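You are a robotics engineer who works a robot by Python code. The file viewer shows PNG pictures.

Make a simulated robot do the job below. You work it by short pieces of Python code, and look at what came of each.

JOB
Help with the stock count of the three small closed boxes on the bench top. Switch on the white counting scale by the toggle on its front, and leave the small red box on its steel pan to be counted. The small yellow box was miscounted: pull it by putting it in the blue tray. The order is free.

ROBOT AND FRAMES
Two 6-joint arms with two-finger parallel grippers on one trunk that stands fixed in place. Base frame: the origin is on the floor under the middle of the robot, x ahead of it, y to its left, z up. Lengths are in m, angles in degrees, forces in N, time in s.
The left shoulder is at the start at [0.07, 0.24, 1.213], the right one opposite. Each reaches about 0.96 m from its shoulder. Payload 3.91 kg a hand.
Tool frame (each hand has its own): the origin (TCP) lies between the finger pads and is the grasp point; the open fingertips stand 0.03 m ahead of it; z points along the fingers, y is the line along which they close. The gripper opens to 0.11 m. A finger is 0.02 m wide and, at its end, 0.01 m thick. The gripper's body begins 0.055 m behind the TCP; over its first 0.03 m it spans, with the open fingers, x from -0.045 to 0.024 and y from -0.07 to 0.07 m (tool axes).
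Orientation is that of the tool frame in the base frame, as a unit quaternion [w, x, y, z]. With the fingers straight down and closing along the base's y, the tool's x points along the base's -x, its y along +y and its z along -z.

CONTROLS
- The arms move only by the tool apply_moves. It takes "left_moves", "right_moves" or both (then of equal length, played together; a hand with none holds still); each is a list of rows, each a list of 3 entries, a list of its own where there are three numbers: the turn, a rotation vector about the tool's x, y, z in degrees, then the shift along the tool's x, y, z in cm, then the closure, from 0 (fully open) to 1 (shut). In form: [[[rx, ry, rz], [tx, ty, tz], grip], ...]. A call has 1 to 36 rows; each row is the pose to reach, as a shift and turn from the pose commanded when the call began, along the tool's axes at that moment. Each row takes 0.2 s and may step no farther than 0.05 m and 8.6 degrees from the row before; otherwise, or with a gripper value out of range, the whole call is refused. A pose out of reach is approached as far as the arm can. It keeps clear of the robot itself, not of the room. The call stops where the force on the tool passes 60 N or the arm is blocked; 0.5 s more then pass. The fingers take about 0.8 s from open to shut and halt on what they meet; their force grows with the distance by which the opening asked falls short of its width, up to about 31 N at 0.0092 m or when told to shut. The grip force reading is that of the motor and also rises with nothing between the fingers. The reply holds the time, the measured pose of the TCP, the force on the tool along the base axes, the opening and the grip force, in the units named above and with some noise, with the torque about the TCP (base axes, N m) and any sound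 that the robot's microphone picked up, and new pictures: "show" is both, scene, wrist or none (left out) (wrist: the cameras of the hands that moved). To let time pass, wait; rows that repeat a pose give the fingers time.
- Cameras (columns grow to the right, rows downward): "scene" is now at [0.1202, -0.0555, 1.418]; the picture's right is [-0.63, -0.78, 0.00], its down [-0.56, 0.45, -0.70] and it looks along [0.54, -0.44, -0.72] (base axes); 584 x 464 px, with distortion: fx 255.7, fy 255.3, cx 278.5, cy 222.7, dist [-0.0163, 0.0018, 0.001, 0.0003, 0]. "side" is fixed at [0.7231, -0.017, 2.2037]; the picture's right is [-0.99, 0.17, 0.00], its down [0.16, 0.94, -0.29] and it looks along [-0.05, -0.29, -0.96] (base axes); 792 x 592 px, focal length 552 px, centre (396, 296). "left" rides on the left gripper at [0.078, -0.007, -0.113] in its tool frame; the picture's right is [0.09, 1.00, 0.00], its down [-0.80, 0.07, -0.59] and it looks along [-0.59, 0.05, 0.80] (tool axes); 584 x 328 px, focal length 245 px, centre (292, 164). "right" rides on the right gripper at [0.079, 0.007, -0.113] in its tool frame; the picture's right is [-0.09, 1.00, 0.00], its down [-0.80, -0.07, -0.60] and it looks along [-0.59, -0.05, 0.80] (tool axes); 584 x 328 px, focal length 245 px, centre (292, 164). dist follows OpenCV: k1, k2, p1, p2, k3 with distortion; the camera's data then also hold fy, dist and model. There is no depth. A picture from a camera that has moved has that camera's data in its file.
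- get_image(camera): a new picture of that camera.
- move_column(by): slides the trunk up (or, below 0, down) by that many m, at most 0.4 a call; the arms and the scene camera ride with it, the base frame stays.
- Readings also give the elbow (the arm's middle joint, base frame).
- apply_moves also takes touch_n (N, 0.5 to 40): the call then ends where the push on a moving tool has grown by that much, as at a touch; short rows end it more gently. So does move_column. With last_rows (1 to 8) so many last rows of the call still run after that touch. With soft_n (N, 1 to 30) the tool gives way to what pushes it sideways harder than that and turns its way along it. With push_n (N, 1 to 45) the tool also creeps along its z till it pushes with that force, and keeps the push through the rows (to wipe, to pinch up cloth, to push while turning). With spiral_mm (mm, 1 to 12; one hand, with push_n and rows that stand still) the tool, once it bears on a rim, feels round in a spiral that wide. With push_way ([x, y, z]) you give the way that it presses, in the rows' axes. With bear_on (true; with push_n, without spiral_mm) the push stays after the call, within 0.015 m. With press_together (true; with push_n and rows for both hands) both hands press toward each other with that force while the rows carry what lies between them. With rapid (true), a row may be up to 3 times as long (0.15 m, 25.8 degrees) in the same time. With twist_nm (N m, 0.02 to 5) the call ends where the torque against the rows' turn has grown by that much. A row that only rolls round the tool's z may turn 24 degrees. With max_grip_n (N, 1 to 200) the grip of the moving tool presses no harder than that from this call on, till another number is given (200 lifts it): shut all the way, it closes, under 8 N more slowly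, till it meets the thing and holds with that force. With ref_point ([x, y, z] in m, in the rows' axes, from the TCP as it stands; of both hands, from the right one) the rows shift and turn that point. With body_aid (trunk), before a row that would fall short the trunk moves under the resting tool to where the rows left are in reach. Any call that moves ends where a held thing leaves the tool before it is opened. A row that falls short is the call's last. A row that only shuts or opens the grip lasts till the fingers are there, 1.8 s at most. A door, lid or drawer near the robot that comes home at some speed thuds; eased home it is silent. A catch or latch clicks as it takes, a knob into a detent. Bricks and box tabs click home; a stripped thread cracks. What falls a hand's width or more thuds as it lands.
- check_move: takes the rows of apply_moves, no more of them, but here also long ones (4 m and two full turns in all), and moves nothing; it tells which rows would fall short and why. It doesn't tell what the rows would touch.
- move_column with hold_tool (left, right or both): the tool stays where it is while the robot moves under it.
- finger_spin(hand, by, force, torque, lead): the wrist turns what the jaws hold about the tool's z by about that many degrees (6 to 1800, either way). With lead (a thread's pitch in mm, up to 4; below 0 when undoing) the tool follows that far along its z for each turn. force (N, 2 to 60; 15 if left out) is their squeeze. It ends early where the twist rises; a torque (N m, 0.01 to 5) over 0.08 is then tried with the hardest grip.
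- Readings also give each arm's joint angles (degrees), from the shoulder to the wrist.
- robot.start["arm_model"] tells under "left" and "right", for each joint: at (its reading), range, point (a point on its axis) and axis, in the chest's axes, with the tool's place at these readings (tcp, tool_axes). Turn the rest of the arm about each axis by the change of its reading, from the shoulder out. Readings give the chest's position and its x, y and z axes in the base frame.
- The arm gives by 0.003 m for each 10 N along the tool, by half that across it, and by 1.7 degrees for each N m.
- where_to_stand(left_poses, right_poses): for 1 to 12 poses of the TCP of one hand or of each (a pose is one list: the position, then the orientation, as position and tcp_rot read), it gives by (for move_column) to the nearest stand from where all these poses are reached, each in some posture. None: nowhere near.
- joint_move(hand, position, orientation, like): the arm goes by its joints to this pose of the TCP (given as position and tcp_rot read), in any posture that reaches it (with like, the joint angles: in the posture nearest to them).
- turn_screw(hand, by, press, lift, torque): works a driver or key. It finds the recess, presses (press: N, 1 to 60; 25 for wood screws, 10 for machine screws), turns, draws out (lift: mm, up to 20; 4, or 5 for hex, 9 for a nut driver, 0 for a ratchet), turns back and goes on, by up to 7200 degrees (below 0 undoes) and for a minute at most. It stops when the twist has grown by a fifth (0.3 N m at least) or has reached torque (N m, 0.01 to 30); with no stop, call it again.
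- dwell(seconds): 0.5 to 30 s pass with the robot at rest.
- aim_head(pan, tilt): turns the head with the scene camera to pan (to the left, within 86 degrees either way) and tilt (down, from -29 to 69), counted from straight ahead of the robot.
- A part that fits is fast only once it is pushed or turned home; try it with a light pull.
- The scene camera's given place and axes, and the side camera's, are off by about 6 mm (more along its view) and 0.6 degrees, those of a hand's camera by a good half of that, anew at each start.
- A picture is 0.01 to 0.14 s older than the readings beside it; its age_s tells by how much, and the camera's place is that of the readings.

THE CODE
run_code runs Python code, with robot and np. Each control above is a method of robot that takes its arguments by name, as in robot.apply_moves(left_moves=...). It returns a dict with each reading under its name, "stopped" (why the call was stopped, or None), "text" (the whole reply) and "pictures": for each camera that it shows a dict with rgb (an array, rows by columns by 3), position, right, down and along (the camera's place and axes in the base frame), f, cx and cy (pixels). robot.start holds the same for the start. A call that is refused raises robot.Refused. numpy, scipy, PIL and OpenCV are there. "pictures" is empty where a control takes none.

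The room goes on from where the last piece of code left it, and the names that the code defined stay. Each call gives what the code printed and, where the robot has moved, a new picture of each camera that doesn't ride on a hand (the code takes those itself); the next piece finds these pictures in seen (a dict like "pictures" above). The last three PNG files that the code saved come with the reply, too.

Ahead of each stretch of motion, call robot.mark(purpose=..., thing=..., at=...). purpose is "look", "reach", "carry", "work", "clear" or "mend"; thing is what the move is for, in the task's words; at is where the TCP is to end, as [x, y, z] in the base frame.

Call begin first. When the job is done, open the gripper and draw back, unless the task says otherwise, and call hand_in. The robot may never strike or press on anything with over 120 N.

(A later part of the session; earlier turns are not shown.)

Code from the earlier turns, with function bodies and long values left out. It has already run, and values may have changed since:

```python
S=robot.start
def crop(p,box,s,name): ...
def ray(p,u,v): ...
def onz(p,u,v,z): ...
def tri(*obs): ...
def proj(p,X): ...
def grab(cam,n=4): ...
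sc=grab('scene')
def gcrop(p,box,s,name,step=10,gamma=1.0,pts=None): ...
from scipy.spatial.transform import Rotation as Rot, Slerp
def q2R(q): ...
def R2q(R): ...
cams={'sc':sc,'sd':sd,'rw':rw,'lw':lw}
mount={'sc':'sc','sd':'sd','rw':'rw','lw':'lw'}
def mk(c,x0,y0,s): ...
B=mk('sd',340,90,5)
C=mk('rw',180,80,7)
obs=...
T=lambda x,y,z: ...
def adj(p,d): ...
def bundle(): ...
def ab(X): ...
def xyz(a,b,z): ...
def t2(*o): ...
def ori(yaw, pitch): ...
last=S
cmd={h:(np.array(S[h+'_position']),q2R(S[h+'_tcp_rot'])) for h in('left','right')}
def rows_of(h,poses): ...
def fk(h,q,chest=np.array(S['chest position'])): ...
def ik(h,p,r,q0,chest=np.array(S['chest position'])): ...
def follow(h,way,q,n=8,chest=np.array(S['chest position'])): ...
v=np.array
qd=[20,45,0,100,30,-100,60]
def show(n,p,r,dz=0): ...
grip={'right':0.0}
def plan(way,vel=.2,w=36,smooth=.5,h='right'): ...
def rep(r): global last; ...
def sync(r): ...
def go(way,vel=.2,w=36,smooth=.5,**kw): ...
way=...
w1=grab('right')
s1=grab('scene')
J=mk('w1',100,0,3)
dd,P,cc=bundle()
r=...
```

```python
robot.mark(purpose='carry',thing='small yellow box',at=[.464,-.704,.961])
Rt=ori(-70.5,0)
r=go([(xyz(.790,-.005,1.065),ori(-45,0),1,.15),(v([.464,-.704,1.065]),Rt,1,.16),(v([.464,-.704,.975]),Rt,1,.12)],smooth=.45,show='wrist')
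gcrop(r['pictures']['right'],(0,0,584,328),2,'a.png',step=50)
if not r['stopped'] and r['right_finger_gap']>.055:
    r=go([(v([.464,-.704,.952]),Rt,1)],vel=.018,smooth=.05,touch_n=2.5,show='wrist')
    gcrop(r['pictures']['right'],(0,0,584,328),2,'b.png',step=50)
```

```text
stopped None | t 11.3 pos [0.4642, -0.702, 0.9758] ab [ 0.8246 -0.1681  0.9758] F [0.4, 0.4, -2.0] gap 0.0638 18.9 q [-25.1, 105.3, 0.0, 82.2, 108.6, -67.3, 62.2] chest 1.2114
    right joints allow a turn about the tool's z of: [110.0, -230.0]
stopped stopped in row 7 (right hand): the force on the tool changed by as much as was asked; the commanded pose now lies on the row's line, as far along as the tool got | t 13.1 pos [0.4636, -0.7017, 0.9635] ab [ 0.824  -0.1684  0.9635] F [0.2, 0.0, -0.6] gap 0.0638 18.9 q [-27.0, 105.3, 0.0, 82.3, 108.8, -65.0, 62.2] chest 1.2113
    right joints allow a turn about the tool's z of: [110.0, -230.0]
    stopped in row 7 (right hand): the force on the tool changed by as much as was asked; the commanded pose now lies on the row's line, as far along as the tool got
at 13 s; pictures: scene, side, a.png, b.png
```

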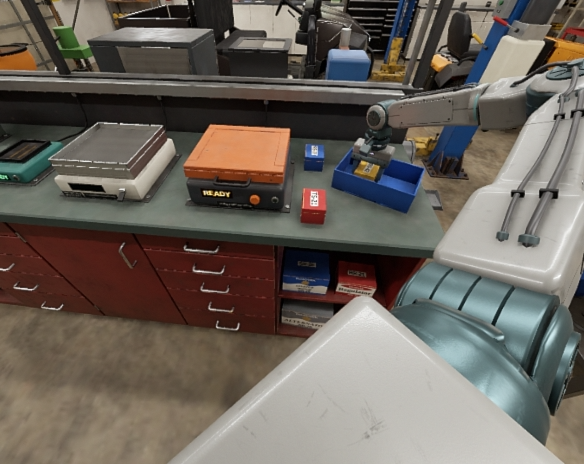

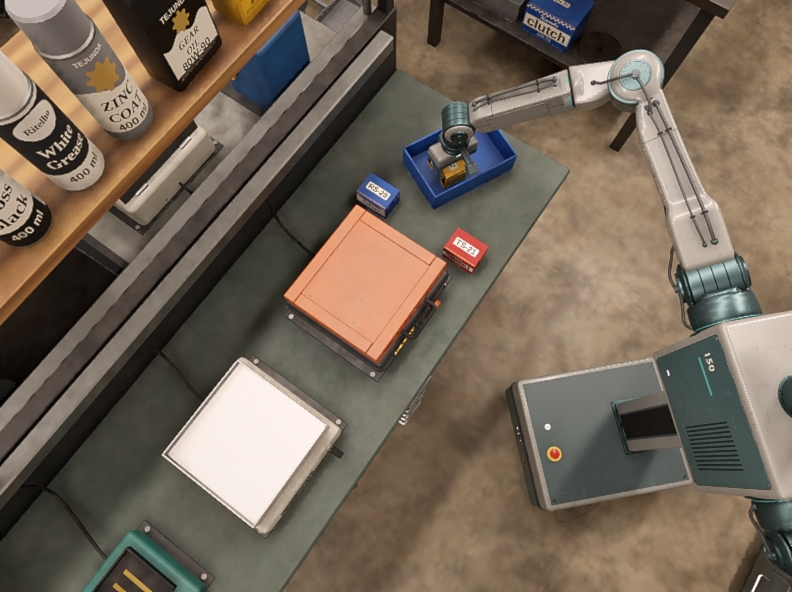

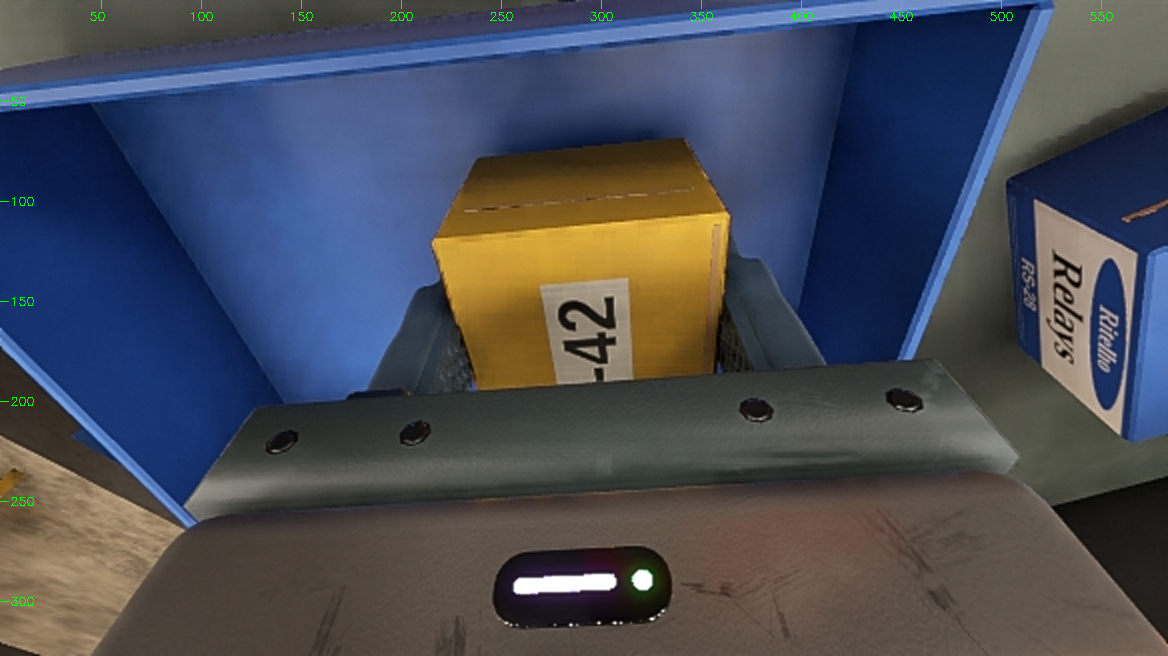

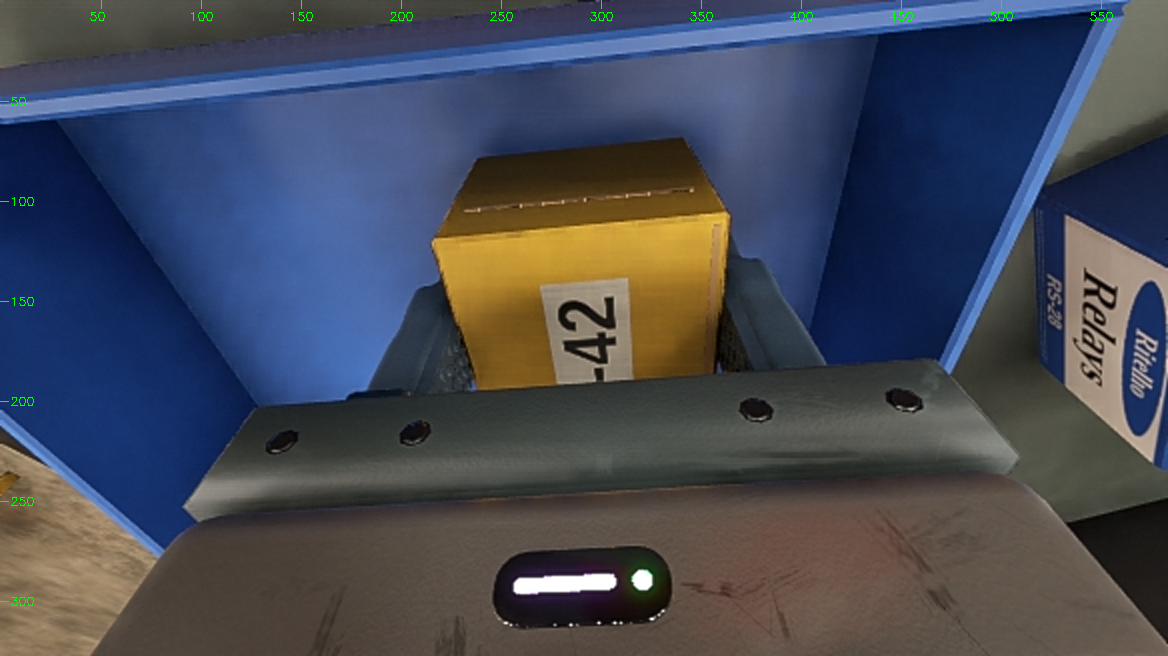

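```python
q0=np.array(last['right_joint angles'])
for dz,pre in [(.10,xyz(.60,-.005,1.03)),(.10,xyz(.61,-.005,1.05))]:
    ch=np.array(S['chest position'])+[0,0,dz]
    q1,e=ik('right',pre,ori(-45,50),qd,ch); print(q1.round(0),e)
    for t in np.linspace(0,1,9):
        p,R,pts=fk('right',q0+(q1-q0)*t,ch); print(ab(p).round(3),'cam',ab(p+R.apply([.1,0,-.11])).round(2),'elb',ab(pts[3]).round(2))
for dz,z in[(.1,1.12),(.1,1.057)]:
    for x in (.955,.965,.975): show('pan',v([x,-.117,z]),ori(8,50),dz)
```

```text
[  -9.   35.    0.  139.   -8. -100.   57.] 4.983747909232908e-10
[ 0.822 -0.17   1.067] cam [ 0.73 -0.13  1.18] elb [ 0.55 -0.35  1.4 ]
[ 0.778 -0.181  1.011] cam [ 0.68 -0.14  1.12] elb [ 0.53 -0.38  1.35]
[ 0.74  -0.175  0.966] cam [ 0.64 -0.15  1.07] elb [ 0.52 -0.4   1.29]
[ 0.708 -0.155  0.936] cam [ 0.6  -0.14  1.04] elb [ 0.5  -0.41  1.23]
[ 0.682 -0.123  0.921] cam [ 0.56 -0.12  1.01] elb [ 0.47 -0.41  1.17]
[ 0.66  -0.084  0.925] cam [ 0.53 -0.1   0.99] elb [ 0.45 -0.4   1.12]
[ 0.641 -0.047  0.946] cam [ 0.5  -0.06  0.99] elb [ 0.42 -0.38  1.07]
[ 0.622 -0.018  0.983] cam [ 0.48 -0.03  1.  ] elb [ 0.39 -0.35  1.02]
[ 0.6   -0.005  1.03 ] cam [ 0.45 -0.    1.02] elb [ 0.36 -0.31  0.98]
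[  -6.   38.    0.  140.   -3. -103.   59.] 8.067833776036473e-09
[ 0.822 -0.17   1.067] cam [ 0.73 -0.13  1.18] elb [ 0.55 -0.35  1.4 ]
[ 0.779 -0.179  1.016] cam [ 0.69 -0.14  1.13] elb [ 0.53 -0.38  1.35]
[ 0.742 -0.172  0.977] cam [ 0.64 -0.14  1.08] elb [ 0.52 -0.4   1.3 ]
[ 0.713 -0.152  0.95 ] cam [ 0.6  -0.14  1.05] elb [ 0.5  -0.41  1.24]
[ 0.689 -0.121  0.939] cam [ 0.57 -0.12  1.03] elb [ 0.48 -0.41  1.19]
[ 0.669 -0.084  0.944] cam [ 0.54 -0.09  1.01] elb [ 0.46 -0.4   1.13]
[ 0.651 -0.048  0.967] cam [ 0.51 -0.06  1.01] elb [ 0.44 -0.38  1.08]
[ 0.632 -0.019  1.004] cam [ 0.49 -0.03  1.02] elb [ 0.42 -0.35  1.03]
[ 0.61  -0.005  1.05 ] cam [ 0.46 -0.    1.04] elb [ 0.39 -0.31  0.99]
pan [ 0.955 -0.117  1.12 ] [ 69.  -8.   0.  32.  -2. -51.  -1.] 0.0 elbow [0.45 0.19 1.19]
pan [ 0.965 -0.117  1.12 ] [ 73.  -8.   0.  24.  -2. -47.  -1.] 0.0 elbow [0.46 0.2  1.22]
pan [ 0.975 -0.117  1.12 ] [ 82.  -8.   0.   6.  -1. -38.  -1.] 0.0002 elbow [0.47 0.2  1.28]
pan [ 0.955 -0.117  1.057] [ 68.  -8.   0.  25.  -2. -43.  -1.] 0.0 elbow [0.45 0.19 1.18]
pan [ 0.965 -0.117  1.057] [ 74.  -8.   0.  12.  -1. -36.  -1.] 0.0 elbow [0.46 0.2  1.22]
pan [ 0.975 -0.117  1.057] [ 77.  -8.   0.   6.  -1. -33.  -1.] 0.0082 elbow [0.46 0.2  1.24]
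at 13 s; pictures: none, as the robot has not moved
```

```python
ch=np.array(S['chest position'])+[0,0,.12]
for pre,R in [(xyz(.70,-.125,1.09),ori(-62,22)),(xyz(.68,-.11,1.09),ori(-58,28)),(xyz(.72,-.14,1.09),ori(-64,18))]:
    q1,e=ik('right',pre,R,qd,ch); print(q1.round(0),e)
    for t in np.linspace(0,1,7):
        p,R_,pts=fk('right',q0+(q1-q0)*t,ch); print(ab(p).round(3),'cam',ab(p+R_.apply([.1,0,-.11])).round(2),'elb',ab(pts[3]).round(2))
    follow('right',[(pre,R),(xyz(.615,-.005,1.02),ori(-45,50)),(xyz(.664,-.005,.955),ori(-45,50)),(xyz(.664,-.005,1.13),ori(-45,50)),(v([.955,-.117,1.13]),ori(8,50)),(v([.955,-.117,1.057]),ori(8,50))],q1,chest=ch)
```

```text
[-12.  90.   0. 117.  62. -84.  94.] 0.03591713812355893
[ 0.822 -0.17   1.087] cam [ 0.73 -0.13  1.2 ] elb [ 0.55 -0.35  1.42]
[ 0.796 -0.163  1.076] cam [ 0.7  -0.12  1.18] elb [ 0.54 -0.36  1.41]
[ 0.774 -0.154  1.069] cam [ 0.68 -0.11  1.17] elb [ 0.54 -0.37  1.39]
[ 0.754 -0.143  1.066] cam [ 0.65 -0.09  1.16] elb [ 0.53 -0.38  1.38]
[ 0.738 -0.13   1.067] cam [ 0.63 -0.08  1.16] elb [ 0.53 -0.39  1.36]
[ 0.724 -0.114  1.073] cam [ 0.61 -0.07  1.15] elb [ 0.53 -0.39  1.35]
[ 0.71  -0.097  1.084] cam [ 0.58 -0.05  1.15] elb [ 0.52 -0.4   1.33]
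[ 0.431 -0.438  1.02 ] [-11.  34.   0. 135.  -9. -94.  58.] err 0.0 0.0282 elbow [ 0.03 -0.47  1.  ]
[ 0.466 -0.473  0.955] [-11.  33.   0. 122.  -9. -81.  60.] err 0.0 0.0 elbow [ 0.03 -0.47  0.99]
[ 0.466 -0.473  1.13 ] [   4.   51.    0.  136.   12. -105.   64.] err 0.0 0.0 elbow [ 0.11 -0.56  1.08]
[ 0.955 -0.117  1.13 ] [ 69.  -8.   0.  31.  -2. -50.  -1.] err 0.0 0.0 elbow [ 0.46 -0.18  1.21]
[ 0.955 -0.117  1.057] [ 68.  -8.   0.  22.  -2. -40.  -1.] err 0.0 0.0 elbow [ 0.45 -0.18  1.2 ]
[-15.  90.   0. 125.  53. -84.  99.] 0.03236304443091138
[ 0.822 -0.17   1.087] cam [ 0.73 -0.13  1.2 ] elb [ 0.55 -0.35  1.42]
[ 0.791 -0.162  1.072] cam [ 0.7  -0.12  1.18] elb [ 0.54 -0.36  1.41]
[ 0.764 -0.152  1.062] cam [ 0.67 -0.1   1.16] elb [ 0.54 -0.37  1.39]
[ 0.741 -0.139  1.059] cam [ 0.63 -0.09  1.15] elb [ 0.53 -0.38  1.38]
[ 0.721 -0.123  1.061] cam [ 0.61 -0.08  1.14] elb [ 0.53 -0.39  1.36]
[ 0.703 -0.105  1.069] cam [ 0.58 -0.06  1.13] elb [ 0.53 -0.39  1.35]
[ 0.686 -0.084  1.084] cam [ 0.55 -0.05  1.13] elb [ 0.52 -0.4   1.33]
[ 0.431 -0.438  1.02 ] [-11.  34.   0. 135.  -9. -94.  58.] err 0.0 0.0232 elbow [ 0.03 -0.47  1.  ]
[ 0.466 -0.473  0.955] [-11.  33.   0. 122.  -9. -81.  60.] err 0.0 0.0 elbow [ 0.03 -0.47  0.99]
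[ 0.466 -0.473  1.13 ] [   4.   51.    0.  136.   12. -105.   64.] err 0.0 0.0 elbow [ 0.11 -0.56  1.08]
[ 0.955 -0.117  1.13 ] [ 69.  -8.   0.  31.  -2. -50.  -1.] err 0.0 0.0 elbow [ 0.46 -0.18  1.21]
[ 0.955 -0.117  1.057] [ 68.  -8.   0.  22.  -2. -40.  -1.] err 0.0 0.0 elbow [ 0.45 -0.18  1.2 ]
[-11.  90.   0. 111.  68. -83.  89.] 0.038426434968064416
[ 0.822 -0.17   1.087] cam [ 0.73 -0.13  1.2 ] elb [ 0.55 -0.35  1.42]
[ 0.802 -0.165  1.079] cam [ 0.71 -0.12  1.19] elb [ 0.54 -0.36  1.41]
[ 0.784 -0.158  1.074] cam [ 0.69 -0.11  1.18] elb [ 0.54 -0.37  1.39]
[ 0.768 -0.149  1.071] cam [ 0.67 -0.1   1.17] elb [ 0.53 -0.38  1.38]
[ 0.755 -0.138  1.072] cam [ 0.65 -0.09  1.16] elb [ 0.53 -0.39  1.36]
[ 0.744 -0.126  1.076] cam [ 0.63 -0.08  1.16] elb [ 0.53 -0.39  1.35]
[ 0.735 -0.112  1.084] cam [ 0.62 -0.06  1.16] elb [ 0.52 -0.4   1.33]
[ 0.431 -0.438  1.02 ] [-11.  34.   0. 135.  -9. -94.  58.] err 0.0 0.0328 elbow [ 0.03 -0.47  1.  ]
[ 0.466 -0.473  0.955] [-11.  33.   0. 122.  -9. -81.  60.] err 0.0 0.0 elbow [ 0.03 -0.47  0.99]
[ 0.466 -0.473  1.13 ] [   4.   51.    0.  136.   12. -105.   64.] err 0.0 0.0 elbow [ 0.11 -0.56  1.08]
[ 0.955 -0.117  1.13 ] [ 69.  -8.   0.  31.  -2. -50.  -1.] err 0.0 0.0 elbow [ 0.46 -0.18  1.21]
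[ 0.955 -0.117  1.057] [ 68.  -8.   0.  22.  -2. -40.  -1.] err 0.0 0.0 elbow [ 0.45 -0.18  1.2 ]
at 13 s; pictures: none, as the robot has not moved
```

```python
ch=np.array(S['chest position'])+[0,0,.08]
for zs in (1.09,1.12):
  qs,e=ik('right',v([.458,-.70,zs]),ori(-70,0),q0,ch); print('start',zs,qs.round(0),round(e,4))
  for pre,R in [(xyz(.70,-.07,1.09),ori(-58,25)),(xyz(.68,-.06,1.10),ori(-55,30)),(xyz(.66,-.04,1.10),ori(-52,38)),(xyz(.64,-.02,1.10),ori(-48,45))]:
    q1,e=ik('right',pre,R,qd,ch)
    tr=np.array([ab(fk('right',qs+(q1-qs)*t,ch)[0]) for t in np.linspace(0,1,11)])
    print(ab(pre),q1.round(0),round(e,4),'lowest',tr[tr[:,2].argmin()])
```

```text
start 1.09 [-17. 102.   0.  83. 104. -75.  63.] 0.0
[ 0.7  -0.07  1.09] [ -5.  90.   0. 122.  62. -86.  92.] 0.0011 lowest [ 0.7552 -0.1252  1.0708]
[ 0.68 -0.06  1.1 ] [ -5.  90.   0. 128.  57. -88.  95.] 0.0011 lowest [ 0.7587 -0.1311  1.0714]
[ 0.66 -0.04  1.1 ] [   4.   69.    0.  134.   37. -106.   83.] 0.0 lowest [ 0.7268 -0.1194  1.043 ]
[ 0.64 -0.02  1.1 ] [   5.   56.    0.  139.   21. -112.   71.] 0.0 lowest [ 0.7175 -0.1119  1.0192]
start 1.12 [-13. 102.   0.  83. 104. -79.  63.] 0.0
[ 0.7  -0.07  1.09] [ -5.  90.   0. 122.  62. -86.  92.] 0.0011 lowest [ 0.7354 -0.1044  1.0828]
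[ 0.68 -0.06  1.1 ] [ -5.  90.   0. 128.  57. -88.  95.] 0.0011 lowest [ 0.7354 -0.1094  1.0854]
[ 0.66 -0.04  1.1 ] [   4.   69.    0.  134.   37. -106.   83.] 0.0 lowest [ 0.7309 -0.1197  1.0577]
[ 0.64 -0.02  1.1 ] [   5.   56.    0.  139.   21. -112.   71.] 0.0 lowest [ 0.7224 -0.1116  1.0338]
at 13 s; pictures: none, as the robot has not moved
```

```python
robot.mark(purpose='clear',thing='small yellow box',at=[.464,-.702,1.103])
r=robot.apply_moves(right_moves=[[[0,0,0],[0,0,0],.2]]); rep(r); grip['right']=.2
if r['right_finger_gap']>.08:
    r=robot.move_column(by=.14); rep(r); sync(r)
    ch=np.array(r['chest position']); qs=np.array(r['right_joint angles'])
    for pre,R in [(xyz(.66,-.04,1.10),ori(-52,38)),(xyz(.65,-.03,1.10),ori(-50,42)),(xyz(.64,-.02,1.10),ori(-48,45))]:
        q1,e=ik('right',pre,R,qd,ch)
        tr=np.array([ab(fk('right',qs+(q1-qs)*t,ch)[0]) for t in np.linspace(0,1,11)])
        print(ab(pre),q1.round(0),round(e,4),'lowest',tr[tr[:,2].argmin()])
```

```text
stopped None | t 13.9 pos [0.4634, -0.7015, 0.9635] ab [ 0.8237 -0.1684  0.9635] F [-0.1, -0.4, 0.4] gap 0.0875 0.1 q [-27.3, 105.5, 0.0, 82.1, 109.1, -64.9, 62.0] chest 1.2114
    right joints allow a turn about the tool's z of: [110.0, -230.0]
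stopped None | t 16.4 pos [0.4637, -0.7033, 1.1009] ab [ 0.8252 -0.1694  1.1009] F [-0.6, 0.5, -0.4] gap 0.0875 0.0 q [-27.3, 105.5, 0.0, 82.1, 109.1, -64.9, 62.0] chest 1.3515
[ 0.66 -0.04  1.1 ] [  -3.   62.    0.  132.   27. -102.   80.] 0.0 lowest [ 0.7172 -0.1365  1.0363]
[ 0.65 -0.03  1.1 ] [  -3.   56.    0.  134.   19. -104.   75.] 0.0 lowest [ 0.7116 -0.1342  1.0231]
[ 0.64 -0.02  1.1 ] [  -3.   50.    0.  136.   11. -105.   69.] 0.0 lowest [ 0.7063 -0.1303  1.0109]
at 16 s; pictures: scene, side
```

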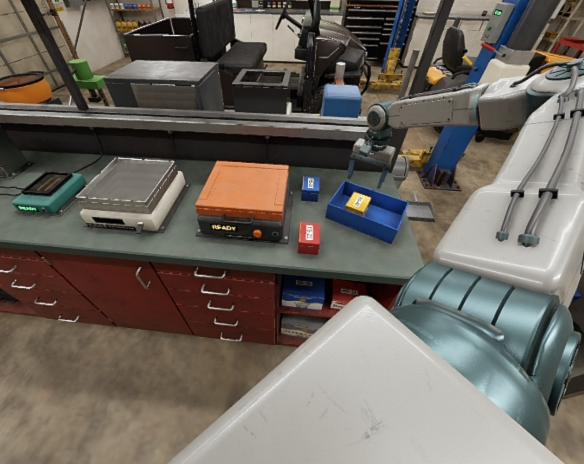

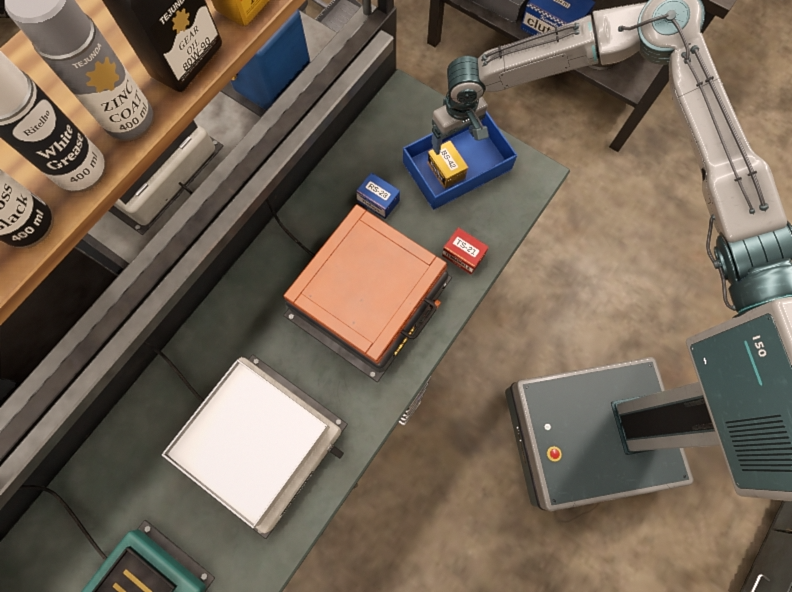

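```python
s2=grab('scene')
robot.mark(purpose='reach',thing='small red box',at=xyz(.666,-.005,.954).tolist())
pre,R=xyz(.664,-.045,1.105),ori(-53,36)
q1,e=ik('right',pre,R,qd,ch)
tr=np.array([ab(fk('right',qs+(q1-qs)*t,ch)[0]) for t in np.linspace(0,1,11)]); print(q1.round(0),e,tr[:,2].min())
r=robot.joint_move(hand='right',position=pre.tolist(),orientation=R2q(R),like=q1.tolist()); rep(r); cmd['right']=(pre,R)
if not r['stopped'] and r['right_joint angles'][1]<85:
    r=go([(xyz(.635,-.005,1.01),ori(-45,50),.2)],vel=.15,smooth=.4)
w2=grab('right')
gcrop(adj(w2,dd['rw']),(100,0,484,230),3,'a.png',step=20,pts=[P[k] for k in P if k[0] in 'rt' and k[1] in 'FB'])
```

```text
[  -3.   66.    0.  131.   32. -101.   83.] 1.5091448503034385e-08 1.0458
stopped None | t 19.4 pos [0.438, -0.5003, 1.1054] ab [ 0.6635 -0.0441  1.1054] F [0.1, 0.1, 0.2] gap 0.0875 0.1 q [-3.7, 67.1, 0.0, 131.5, 33.4, -100.5, 84.2] chest 1.3513
stopped None | t 21.2 pos [0.4443, -0.4532, 1.0105] ab [ 0.6346 -0.0063  1.0105] F [-0.8, -0.3, 0.2] gap 0.0875 0.0 q [-11.5, 34.6, 0.0, 130.0, -8.6, -88.4, 59.7] chest 1.3513
    right joints allow a turn about the tool's z of: [110.0, -230.0]
at 21 s; pictures: scene, side, a.png
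```

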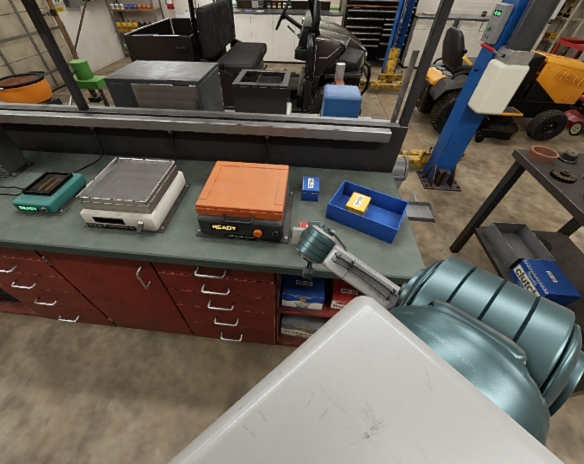

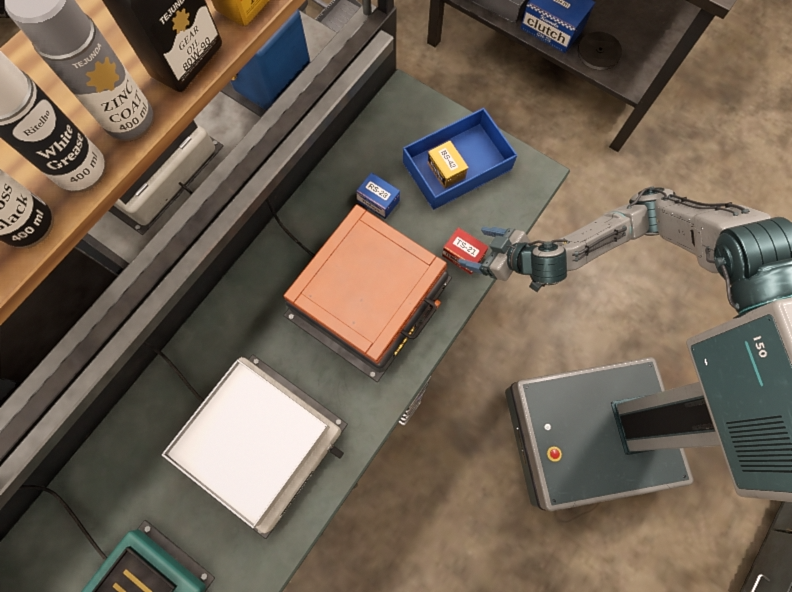

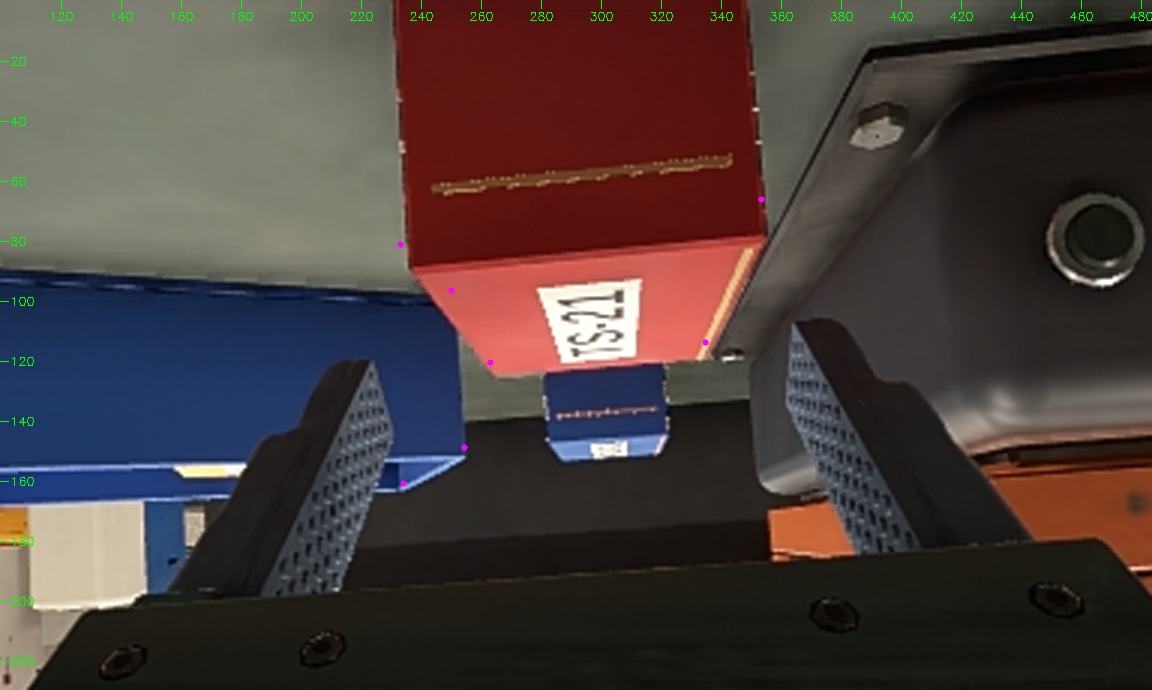

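```python
cams['w2']=w2; mount['w2']='rw'
K=mk('w2',100,0,3)
obs['rFR'].append(K(411,268));obs['rFL'].append(K(765,234));obs['rBR'].append(K(497,377));obs['rBL'].append(K(708,359));obs['tFL'].append(K(466,457));obs['tBL'].append(K(402,490))
dd,P,cc=bundle()
for n in P: print(n,ab(P[n]))
gcrop(s2,(70,145,190,240),9,'a.png')
gcrop(sc,(40,115,180,205),8,'b.png')
```

```text
lw [-1.1  1.1  1.3] [-0.43 -0.35 -0.32]
rw [-1.9  0.4  1.1] [-0.95 -0.3   0.26]
sc [ -0.2  -3.  -14.2] [ 0.53  0.8  -0.32]
sd [ 1.3  1.  -6.2] [-0.05 -0.01  0.72]
rFL [ 0.4646 -0.425   0.9739] [0.4, 0.2, 0.3, 0.1]
rFR [ 0.419  -0.4698  0.9746] [0.2, 0.1, 0.3, 0.1]
rBL [ 0.5262 -0.4871  0.9761] [0.5, 0.2, 0.2, 0.1]
rBR [ 0.481  -0.5315  0.9766] [0.4, 0.2, 0.6, 0.4]
rFLb [ 0.4634 -0.4268  0.92  ] [0.3, 0.2, 0.2]
rFRb [ 0.4179 -0.4703  0.9229] [0.1, 0.1]
yFL [ 0.5554 -0.5177  0.9756] [0.2, 0.5, 0.6, 0.3]
yFR [ 0.5096 -0.5625  0.9764] [0.2, 0.5, 0.5, 0.3]
yBL [ 0.6172 -0.5801  0.9762] [0.5, 0.4, 0.1]
yBR [ 0.571  -0.6242  0.9785] [0.1, 0.3, 0.3, 0.2]
tFL [ 0.5217 -0.6127  0.9904] [0.4, 0.3, 0.0]
tFR [ 0.297  -0.6932  0.9906] [0.3, 0.8, 0.3]
tBR [ 0.3496 -0.838   0.9949] [0.1, 0.1, 0.0]
tBL [ 0.5717 -0.762   0.9921] [0.1, 0.2, 0.2]
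tFLb [ 0.5212 -0.6141  0.9234] [0.4, 0.8, 0.3]
tFRb [ 0.2964 -0.6898  0.9276] [0.5, 0.4, 0.3]
tBRin [ 0.3513 -0.8323  0.9334] [0.1, 0.3, 0.1]
pFR [ 0.8542 -0.1178  1.0384] [0.6, 0.2, 0.1]
pFL [1.0252 0.0507 1.0364] [0.2, 0.2]
pBR [ 1.0213 -0.2888  1.0418] [0.2, 0.1]
pBL [ 1.1943 -0.1213  1.0395] [0.3, 0.2]
boltF [ 0.8396 -0.1332  0.9242] [0.3, 0.3, 0.2]
boltB [ 1.0095 -0.3055  0.9241] [1.1, 0.1, 0.9]
plateFR [ 0.8207 -0.1248  0.9158] [0.2, 0.1, 0.1]
panbotFR [ 0.8553 -0.1182  0.9857] [0.3, 0.2]
tipR [ 0.8371 -0.0616  0.945 ] [1.2, 0.4, 0.3]
tipL [ 0.846  -0.0531  0.9448] [0.4, 0.9, 0.6]
bezel [ 0.8615 -0.0777  0.9647] [0.2, 0.4, 0.2]
rootR [ 0.8547 -0.0788  0.9569] [0.7, 0.4]
rootL [ 0.8596 -0.0682  0.959 ] [0.4, 0.3]
yFRb [ 0.5096 -0.5624  0.9256] [0.1, 0.3]
yFLb [ 0.5544 -0.518   0.9266] [0.1, 0.3]
[[-0.3, -0.8], [-0.0, 0.4], [0.2, 0.1], [-0.3, 0.9], [0.5, 0.8], [0.9, 0.3], [2.6, -0.4], [2.9, 0.8], [-1.1, 0.6], [-2.1, 2.8], [0.6, -0.5], [0.4, 1.9], [-0.1, -1.3], [-1.0, 0.6]]
rFL [0.629  0.028  0.9739]
rFR [ 0.6285 -0.0359  0.9746]
rBL [0.7165 0.0277 0.9761]
rBR [ 0.716  -0.0357  0.9766]
rFLb [0.6295 0.0259 0.92  ]
rFRb [ 0.6281 -0.0371  0.9229]
yFL [0.7588 0.0267 0.9756]
yFR [ 0.7582 -0.0374  0.9764]
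yBL [0.8466 0.0263 0.9762]
yBR [ 0.8452 -0.0376  0.9785]
tFL [ 0.8021 -0.0644  0.9904]
tFR [ 0.7002 -0.2802  0.9906]
tBR [ 0.8397 -0.3453  0.9949]
tBL [ 0.9431 -0.1346  0.9921]
tFLb [ 0.8028 -0.0657  0.9234]
tFRb [ 0.6973 -0.2782  0.9276]
tBRin [ 0.837  -0.3401  0.9334]
pFR [0.6873 0.5207 1.0384]
pFL [0.689  0.7608 1.0364]
pBR [0.9264 0.518  1.0418]
pBL [0.9303 0.7587 1.0395]
boltF [0.6878 0.4995 0.9242]
boltB [0.9298 0.4978 0.9241]
plateFR [0.6686 0.492  0.9158]
panbotFR [0.6884 0.5212 0.9857]
tipR [0.6354 0.5483 0.945 ]
tipL [0.6358 0.5607 0.9448]
bezel [0.6641 0.5543 0.9647]
rootR [0.6601 0.5486 0.9569]
rootL [0.656  0.5596 0.959 ]
yFRb [ 0.758  -0.0373  0.9256]
yFLb [0.7583 0.0257 0.9266]
at 21 s; pictures: a.png, b.png
```

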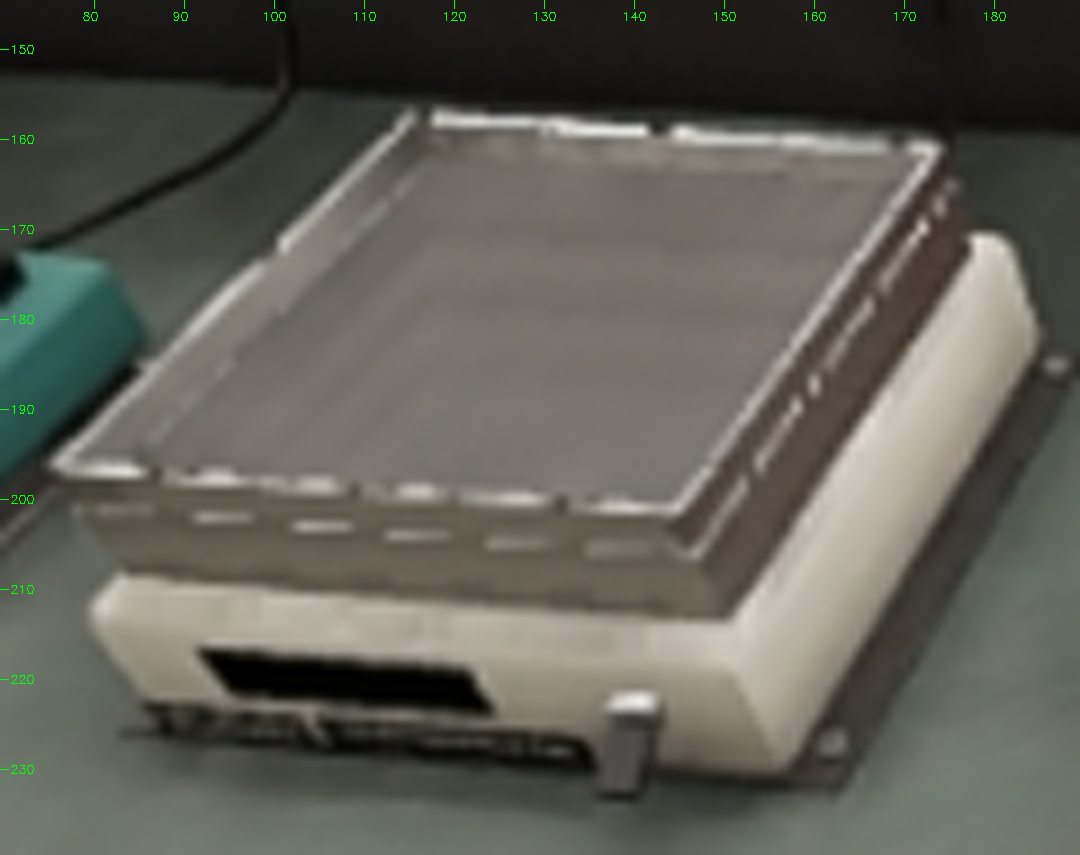

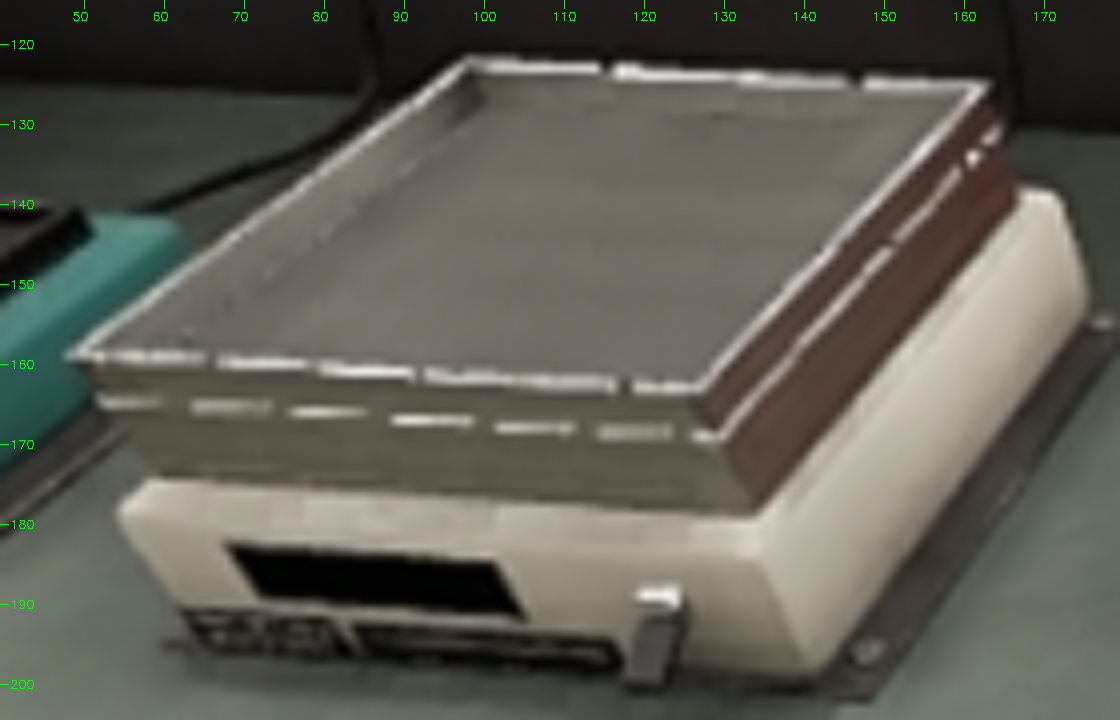

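```python
r=go([(xyz(.663,-.0035,.959),ori(-45,50),.2)],vel=.1,smooth=.4)
if not r['stopped'] and np.linalg.norm(r['right_wrist_force'])<4:
    r=robot.apply_moves(right_moves=[[[0,0,0],[0,0,0],1]],max_grip_n=20,show='wrist'); rep(r); grip['right']=1
    w3=r['pictures']['right']; gcrop(w3,(0,0,584,328),2,'a.png',step=50)
    Rg=q2R(r['right_tcp_rot']); print(np.degrees((cmd['right'][1].inv()*Rg).as_rotvec()))
    wayc=[(xyz(.663,-.0035,1.135),ori(-45,50),1,.16),(v([.962,-.119,1.135]),ori(8,50),1,.2)]
    print(robot.check_move(right_moves=rows_of('right',plan(wayc)))['text'])
    follow('right',[cmd['right']]+[x[:2] for x in wayc],r['right_joint angles'],chest=np.array(r['chest position']))
```

```text
stopped None | t 22.7 pos [0.4649, -0.4704, 0.9588] ab [ 0.6614 -0.0039  0.9588] F [-0.3, 0.2, 0.3] gap 0.0875 0.0 q [-11.5, 31.7, 0.0, 121.0, -10.9, -79.3, 59.6] chest 1.3513
    right joints allow a turn about the tool's z of: [110.0, -230.0]
stopped None | t 24.1 pos [0.465, -0.4704, 0.9589] ab [ 0.6614 -0.0038  0.9589] F [0.3, 0.5, 0.0] gap 0.064 18.2 q [-11.5, 31.7, 0.0, 121.0, -11.0, -79.1, 59.7] chest 1.3519
    right joints allow a turn about the tool's z of: [110.0, -230.0]
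[ 0.113571   -0.11453172 -0.01754316]
every row is in reach
[ 0.466 -0.471  1.135] [   3.   49.    0.  135.    9. -104.   63.] err 0.0 0.0 elbow [ 0.1  -0.55  1.09]
[ 0.962 -0.119  1.135] [ 71.  -8.   0.  24.  -1. -45.  -1.] err 0.0 0.0 elbow [ 0.46 -0.18  1.24]
at 24 s; pictures: scene, side, a.png
```

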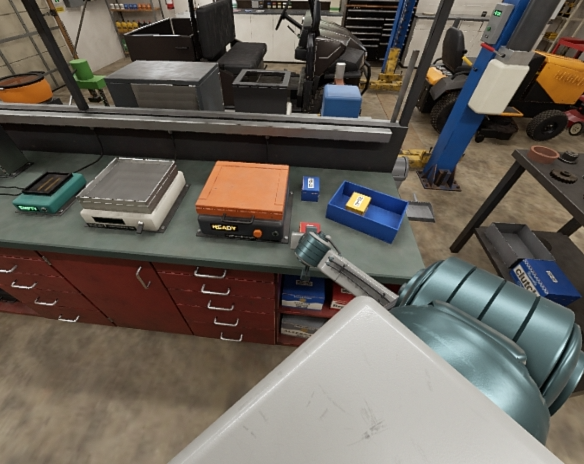

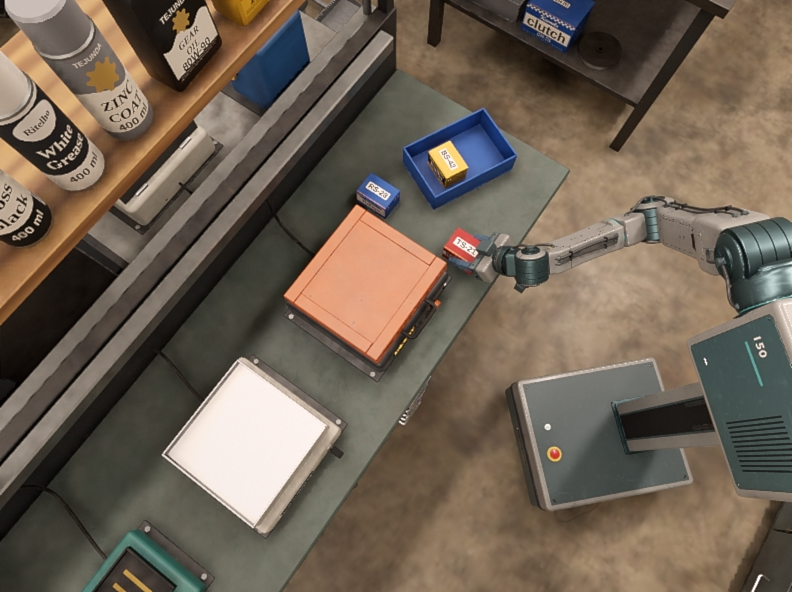

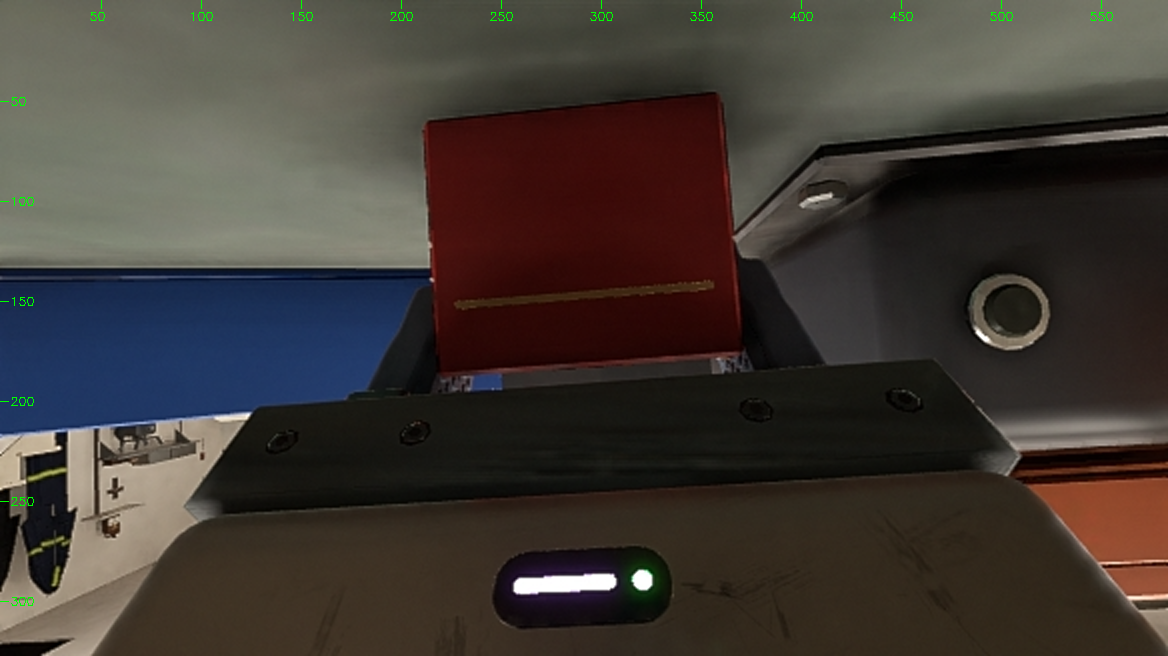

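```python
robot.mark(purpose='carry',thing='small red box',at=[.964,-.119,1.057])
r=go([(xyz(.663,-.0035,1.138),ori(-45,50),1,.16),(v([.90,-.164,1.138]),ori(1.2,50),1,.2),(v([.964,-.119,1.135]),ori(8,50),1,.1)],smooth=.45)
w4=grab('right'); d4=grab('side')
gcrop(adj(w4,dd['rw']),(0,0,584,328),2,'a.png',step=50,pts=[P[k] for k in P if k[0] in 'p'])
gcrop(d4,(150,330,400,550),4,'b.png')
print(np.degrees((cmd['right'][1].inv()*q2R(r['right_tcp_rot'])).as_rotvec()))
```

```text
stopped None | t 30.7 pos [0.964, -0.1189, 1.1349] ab [0.7657 0.5976 1.1349] F [-1.0, -0.7, -2.1] gap 0.064 18.9 q [69.9, -7.8, 0.0, 27.7, -2.2, -47.7, -1.0] chest 1.3519
    right joints allow a turn about the tool's z of: [170.0, -170.0]
[ 0.25915404  0.22528753 -0.08505646]
at 31 s; pictures: scene, side, a.png, b.png
```

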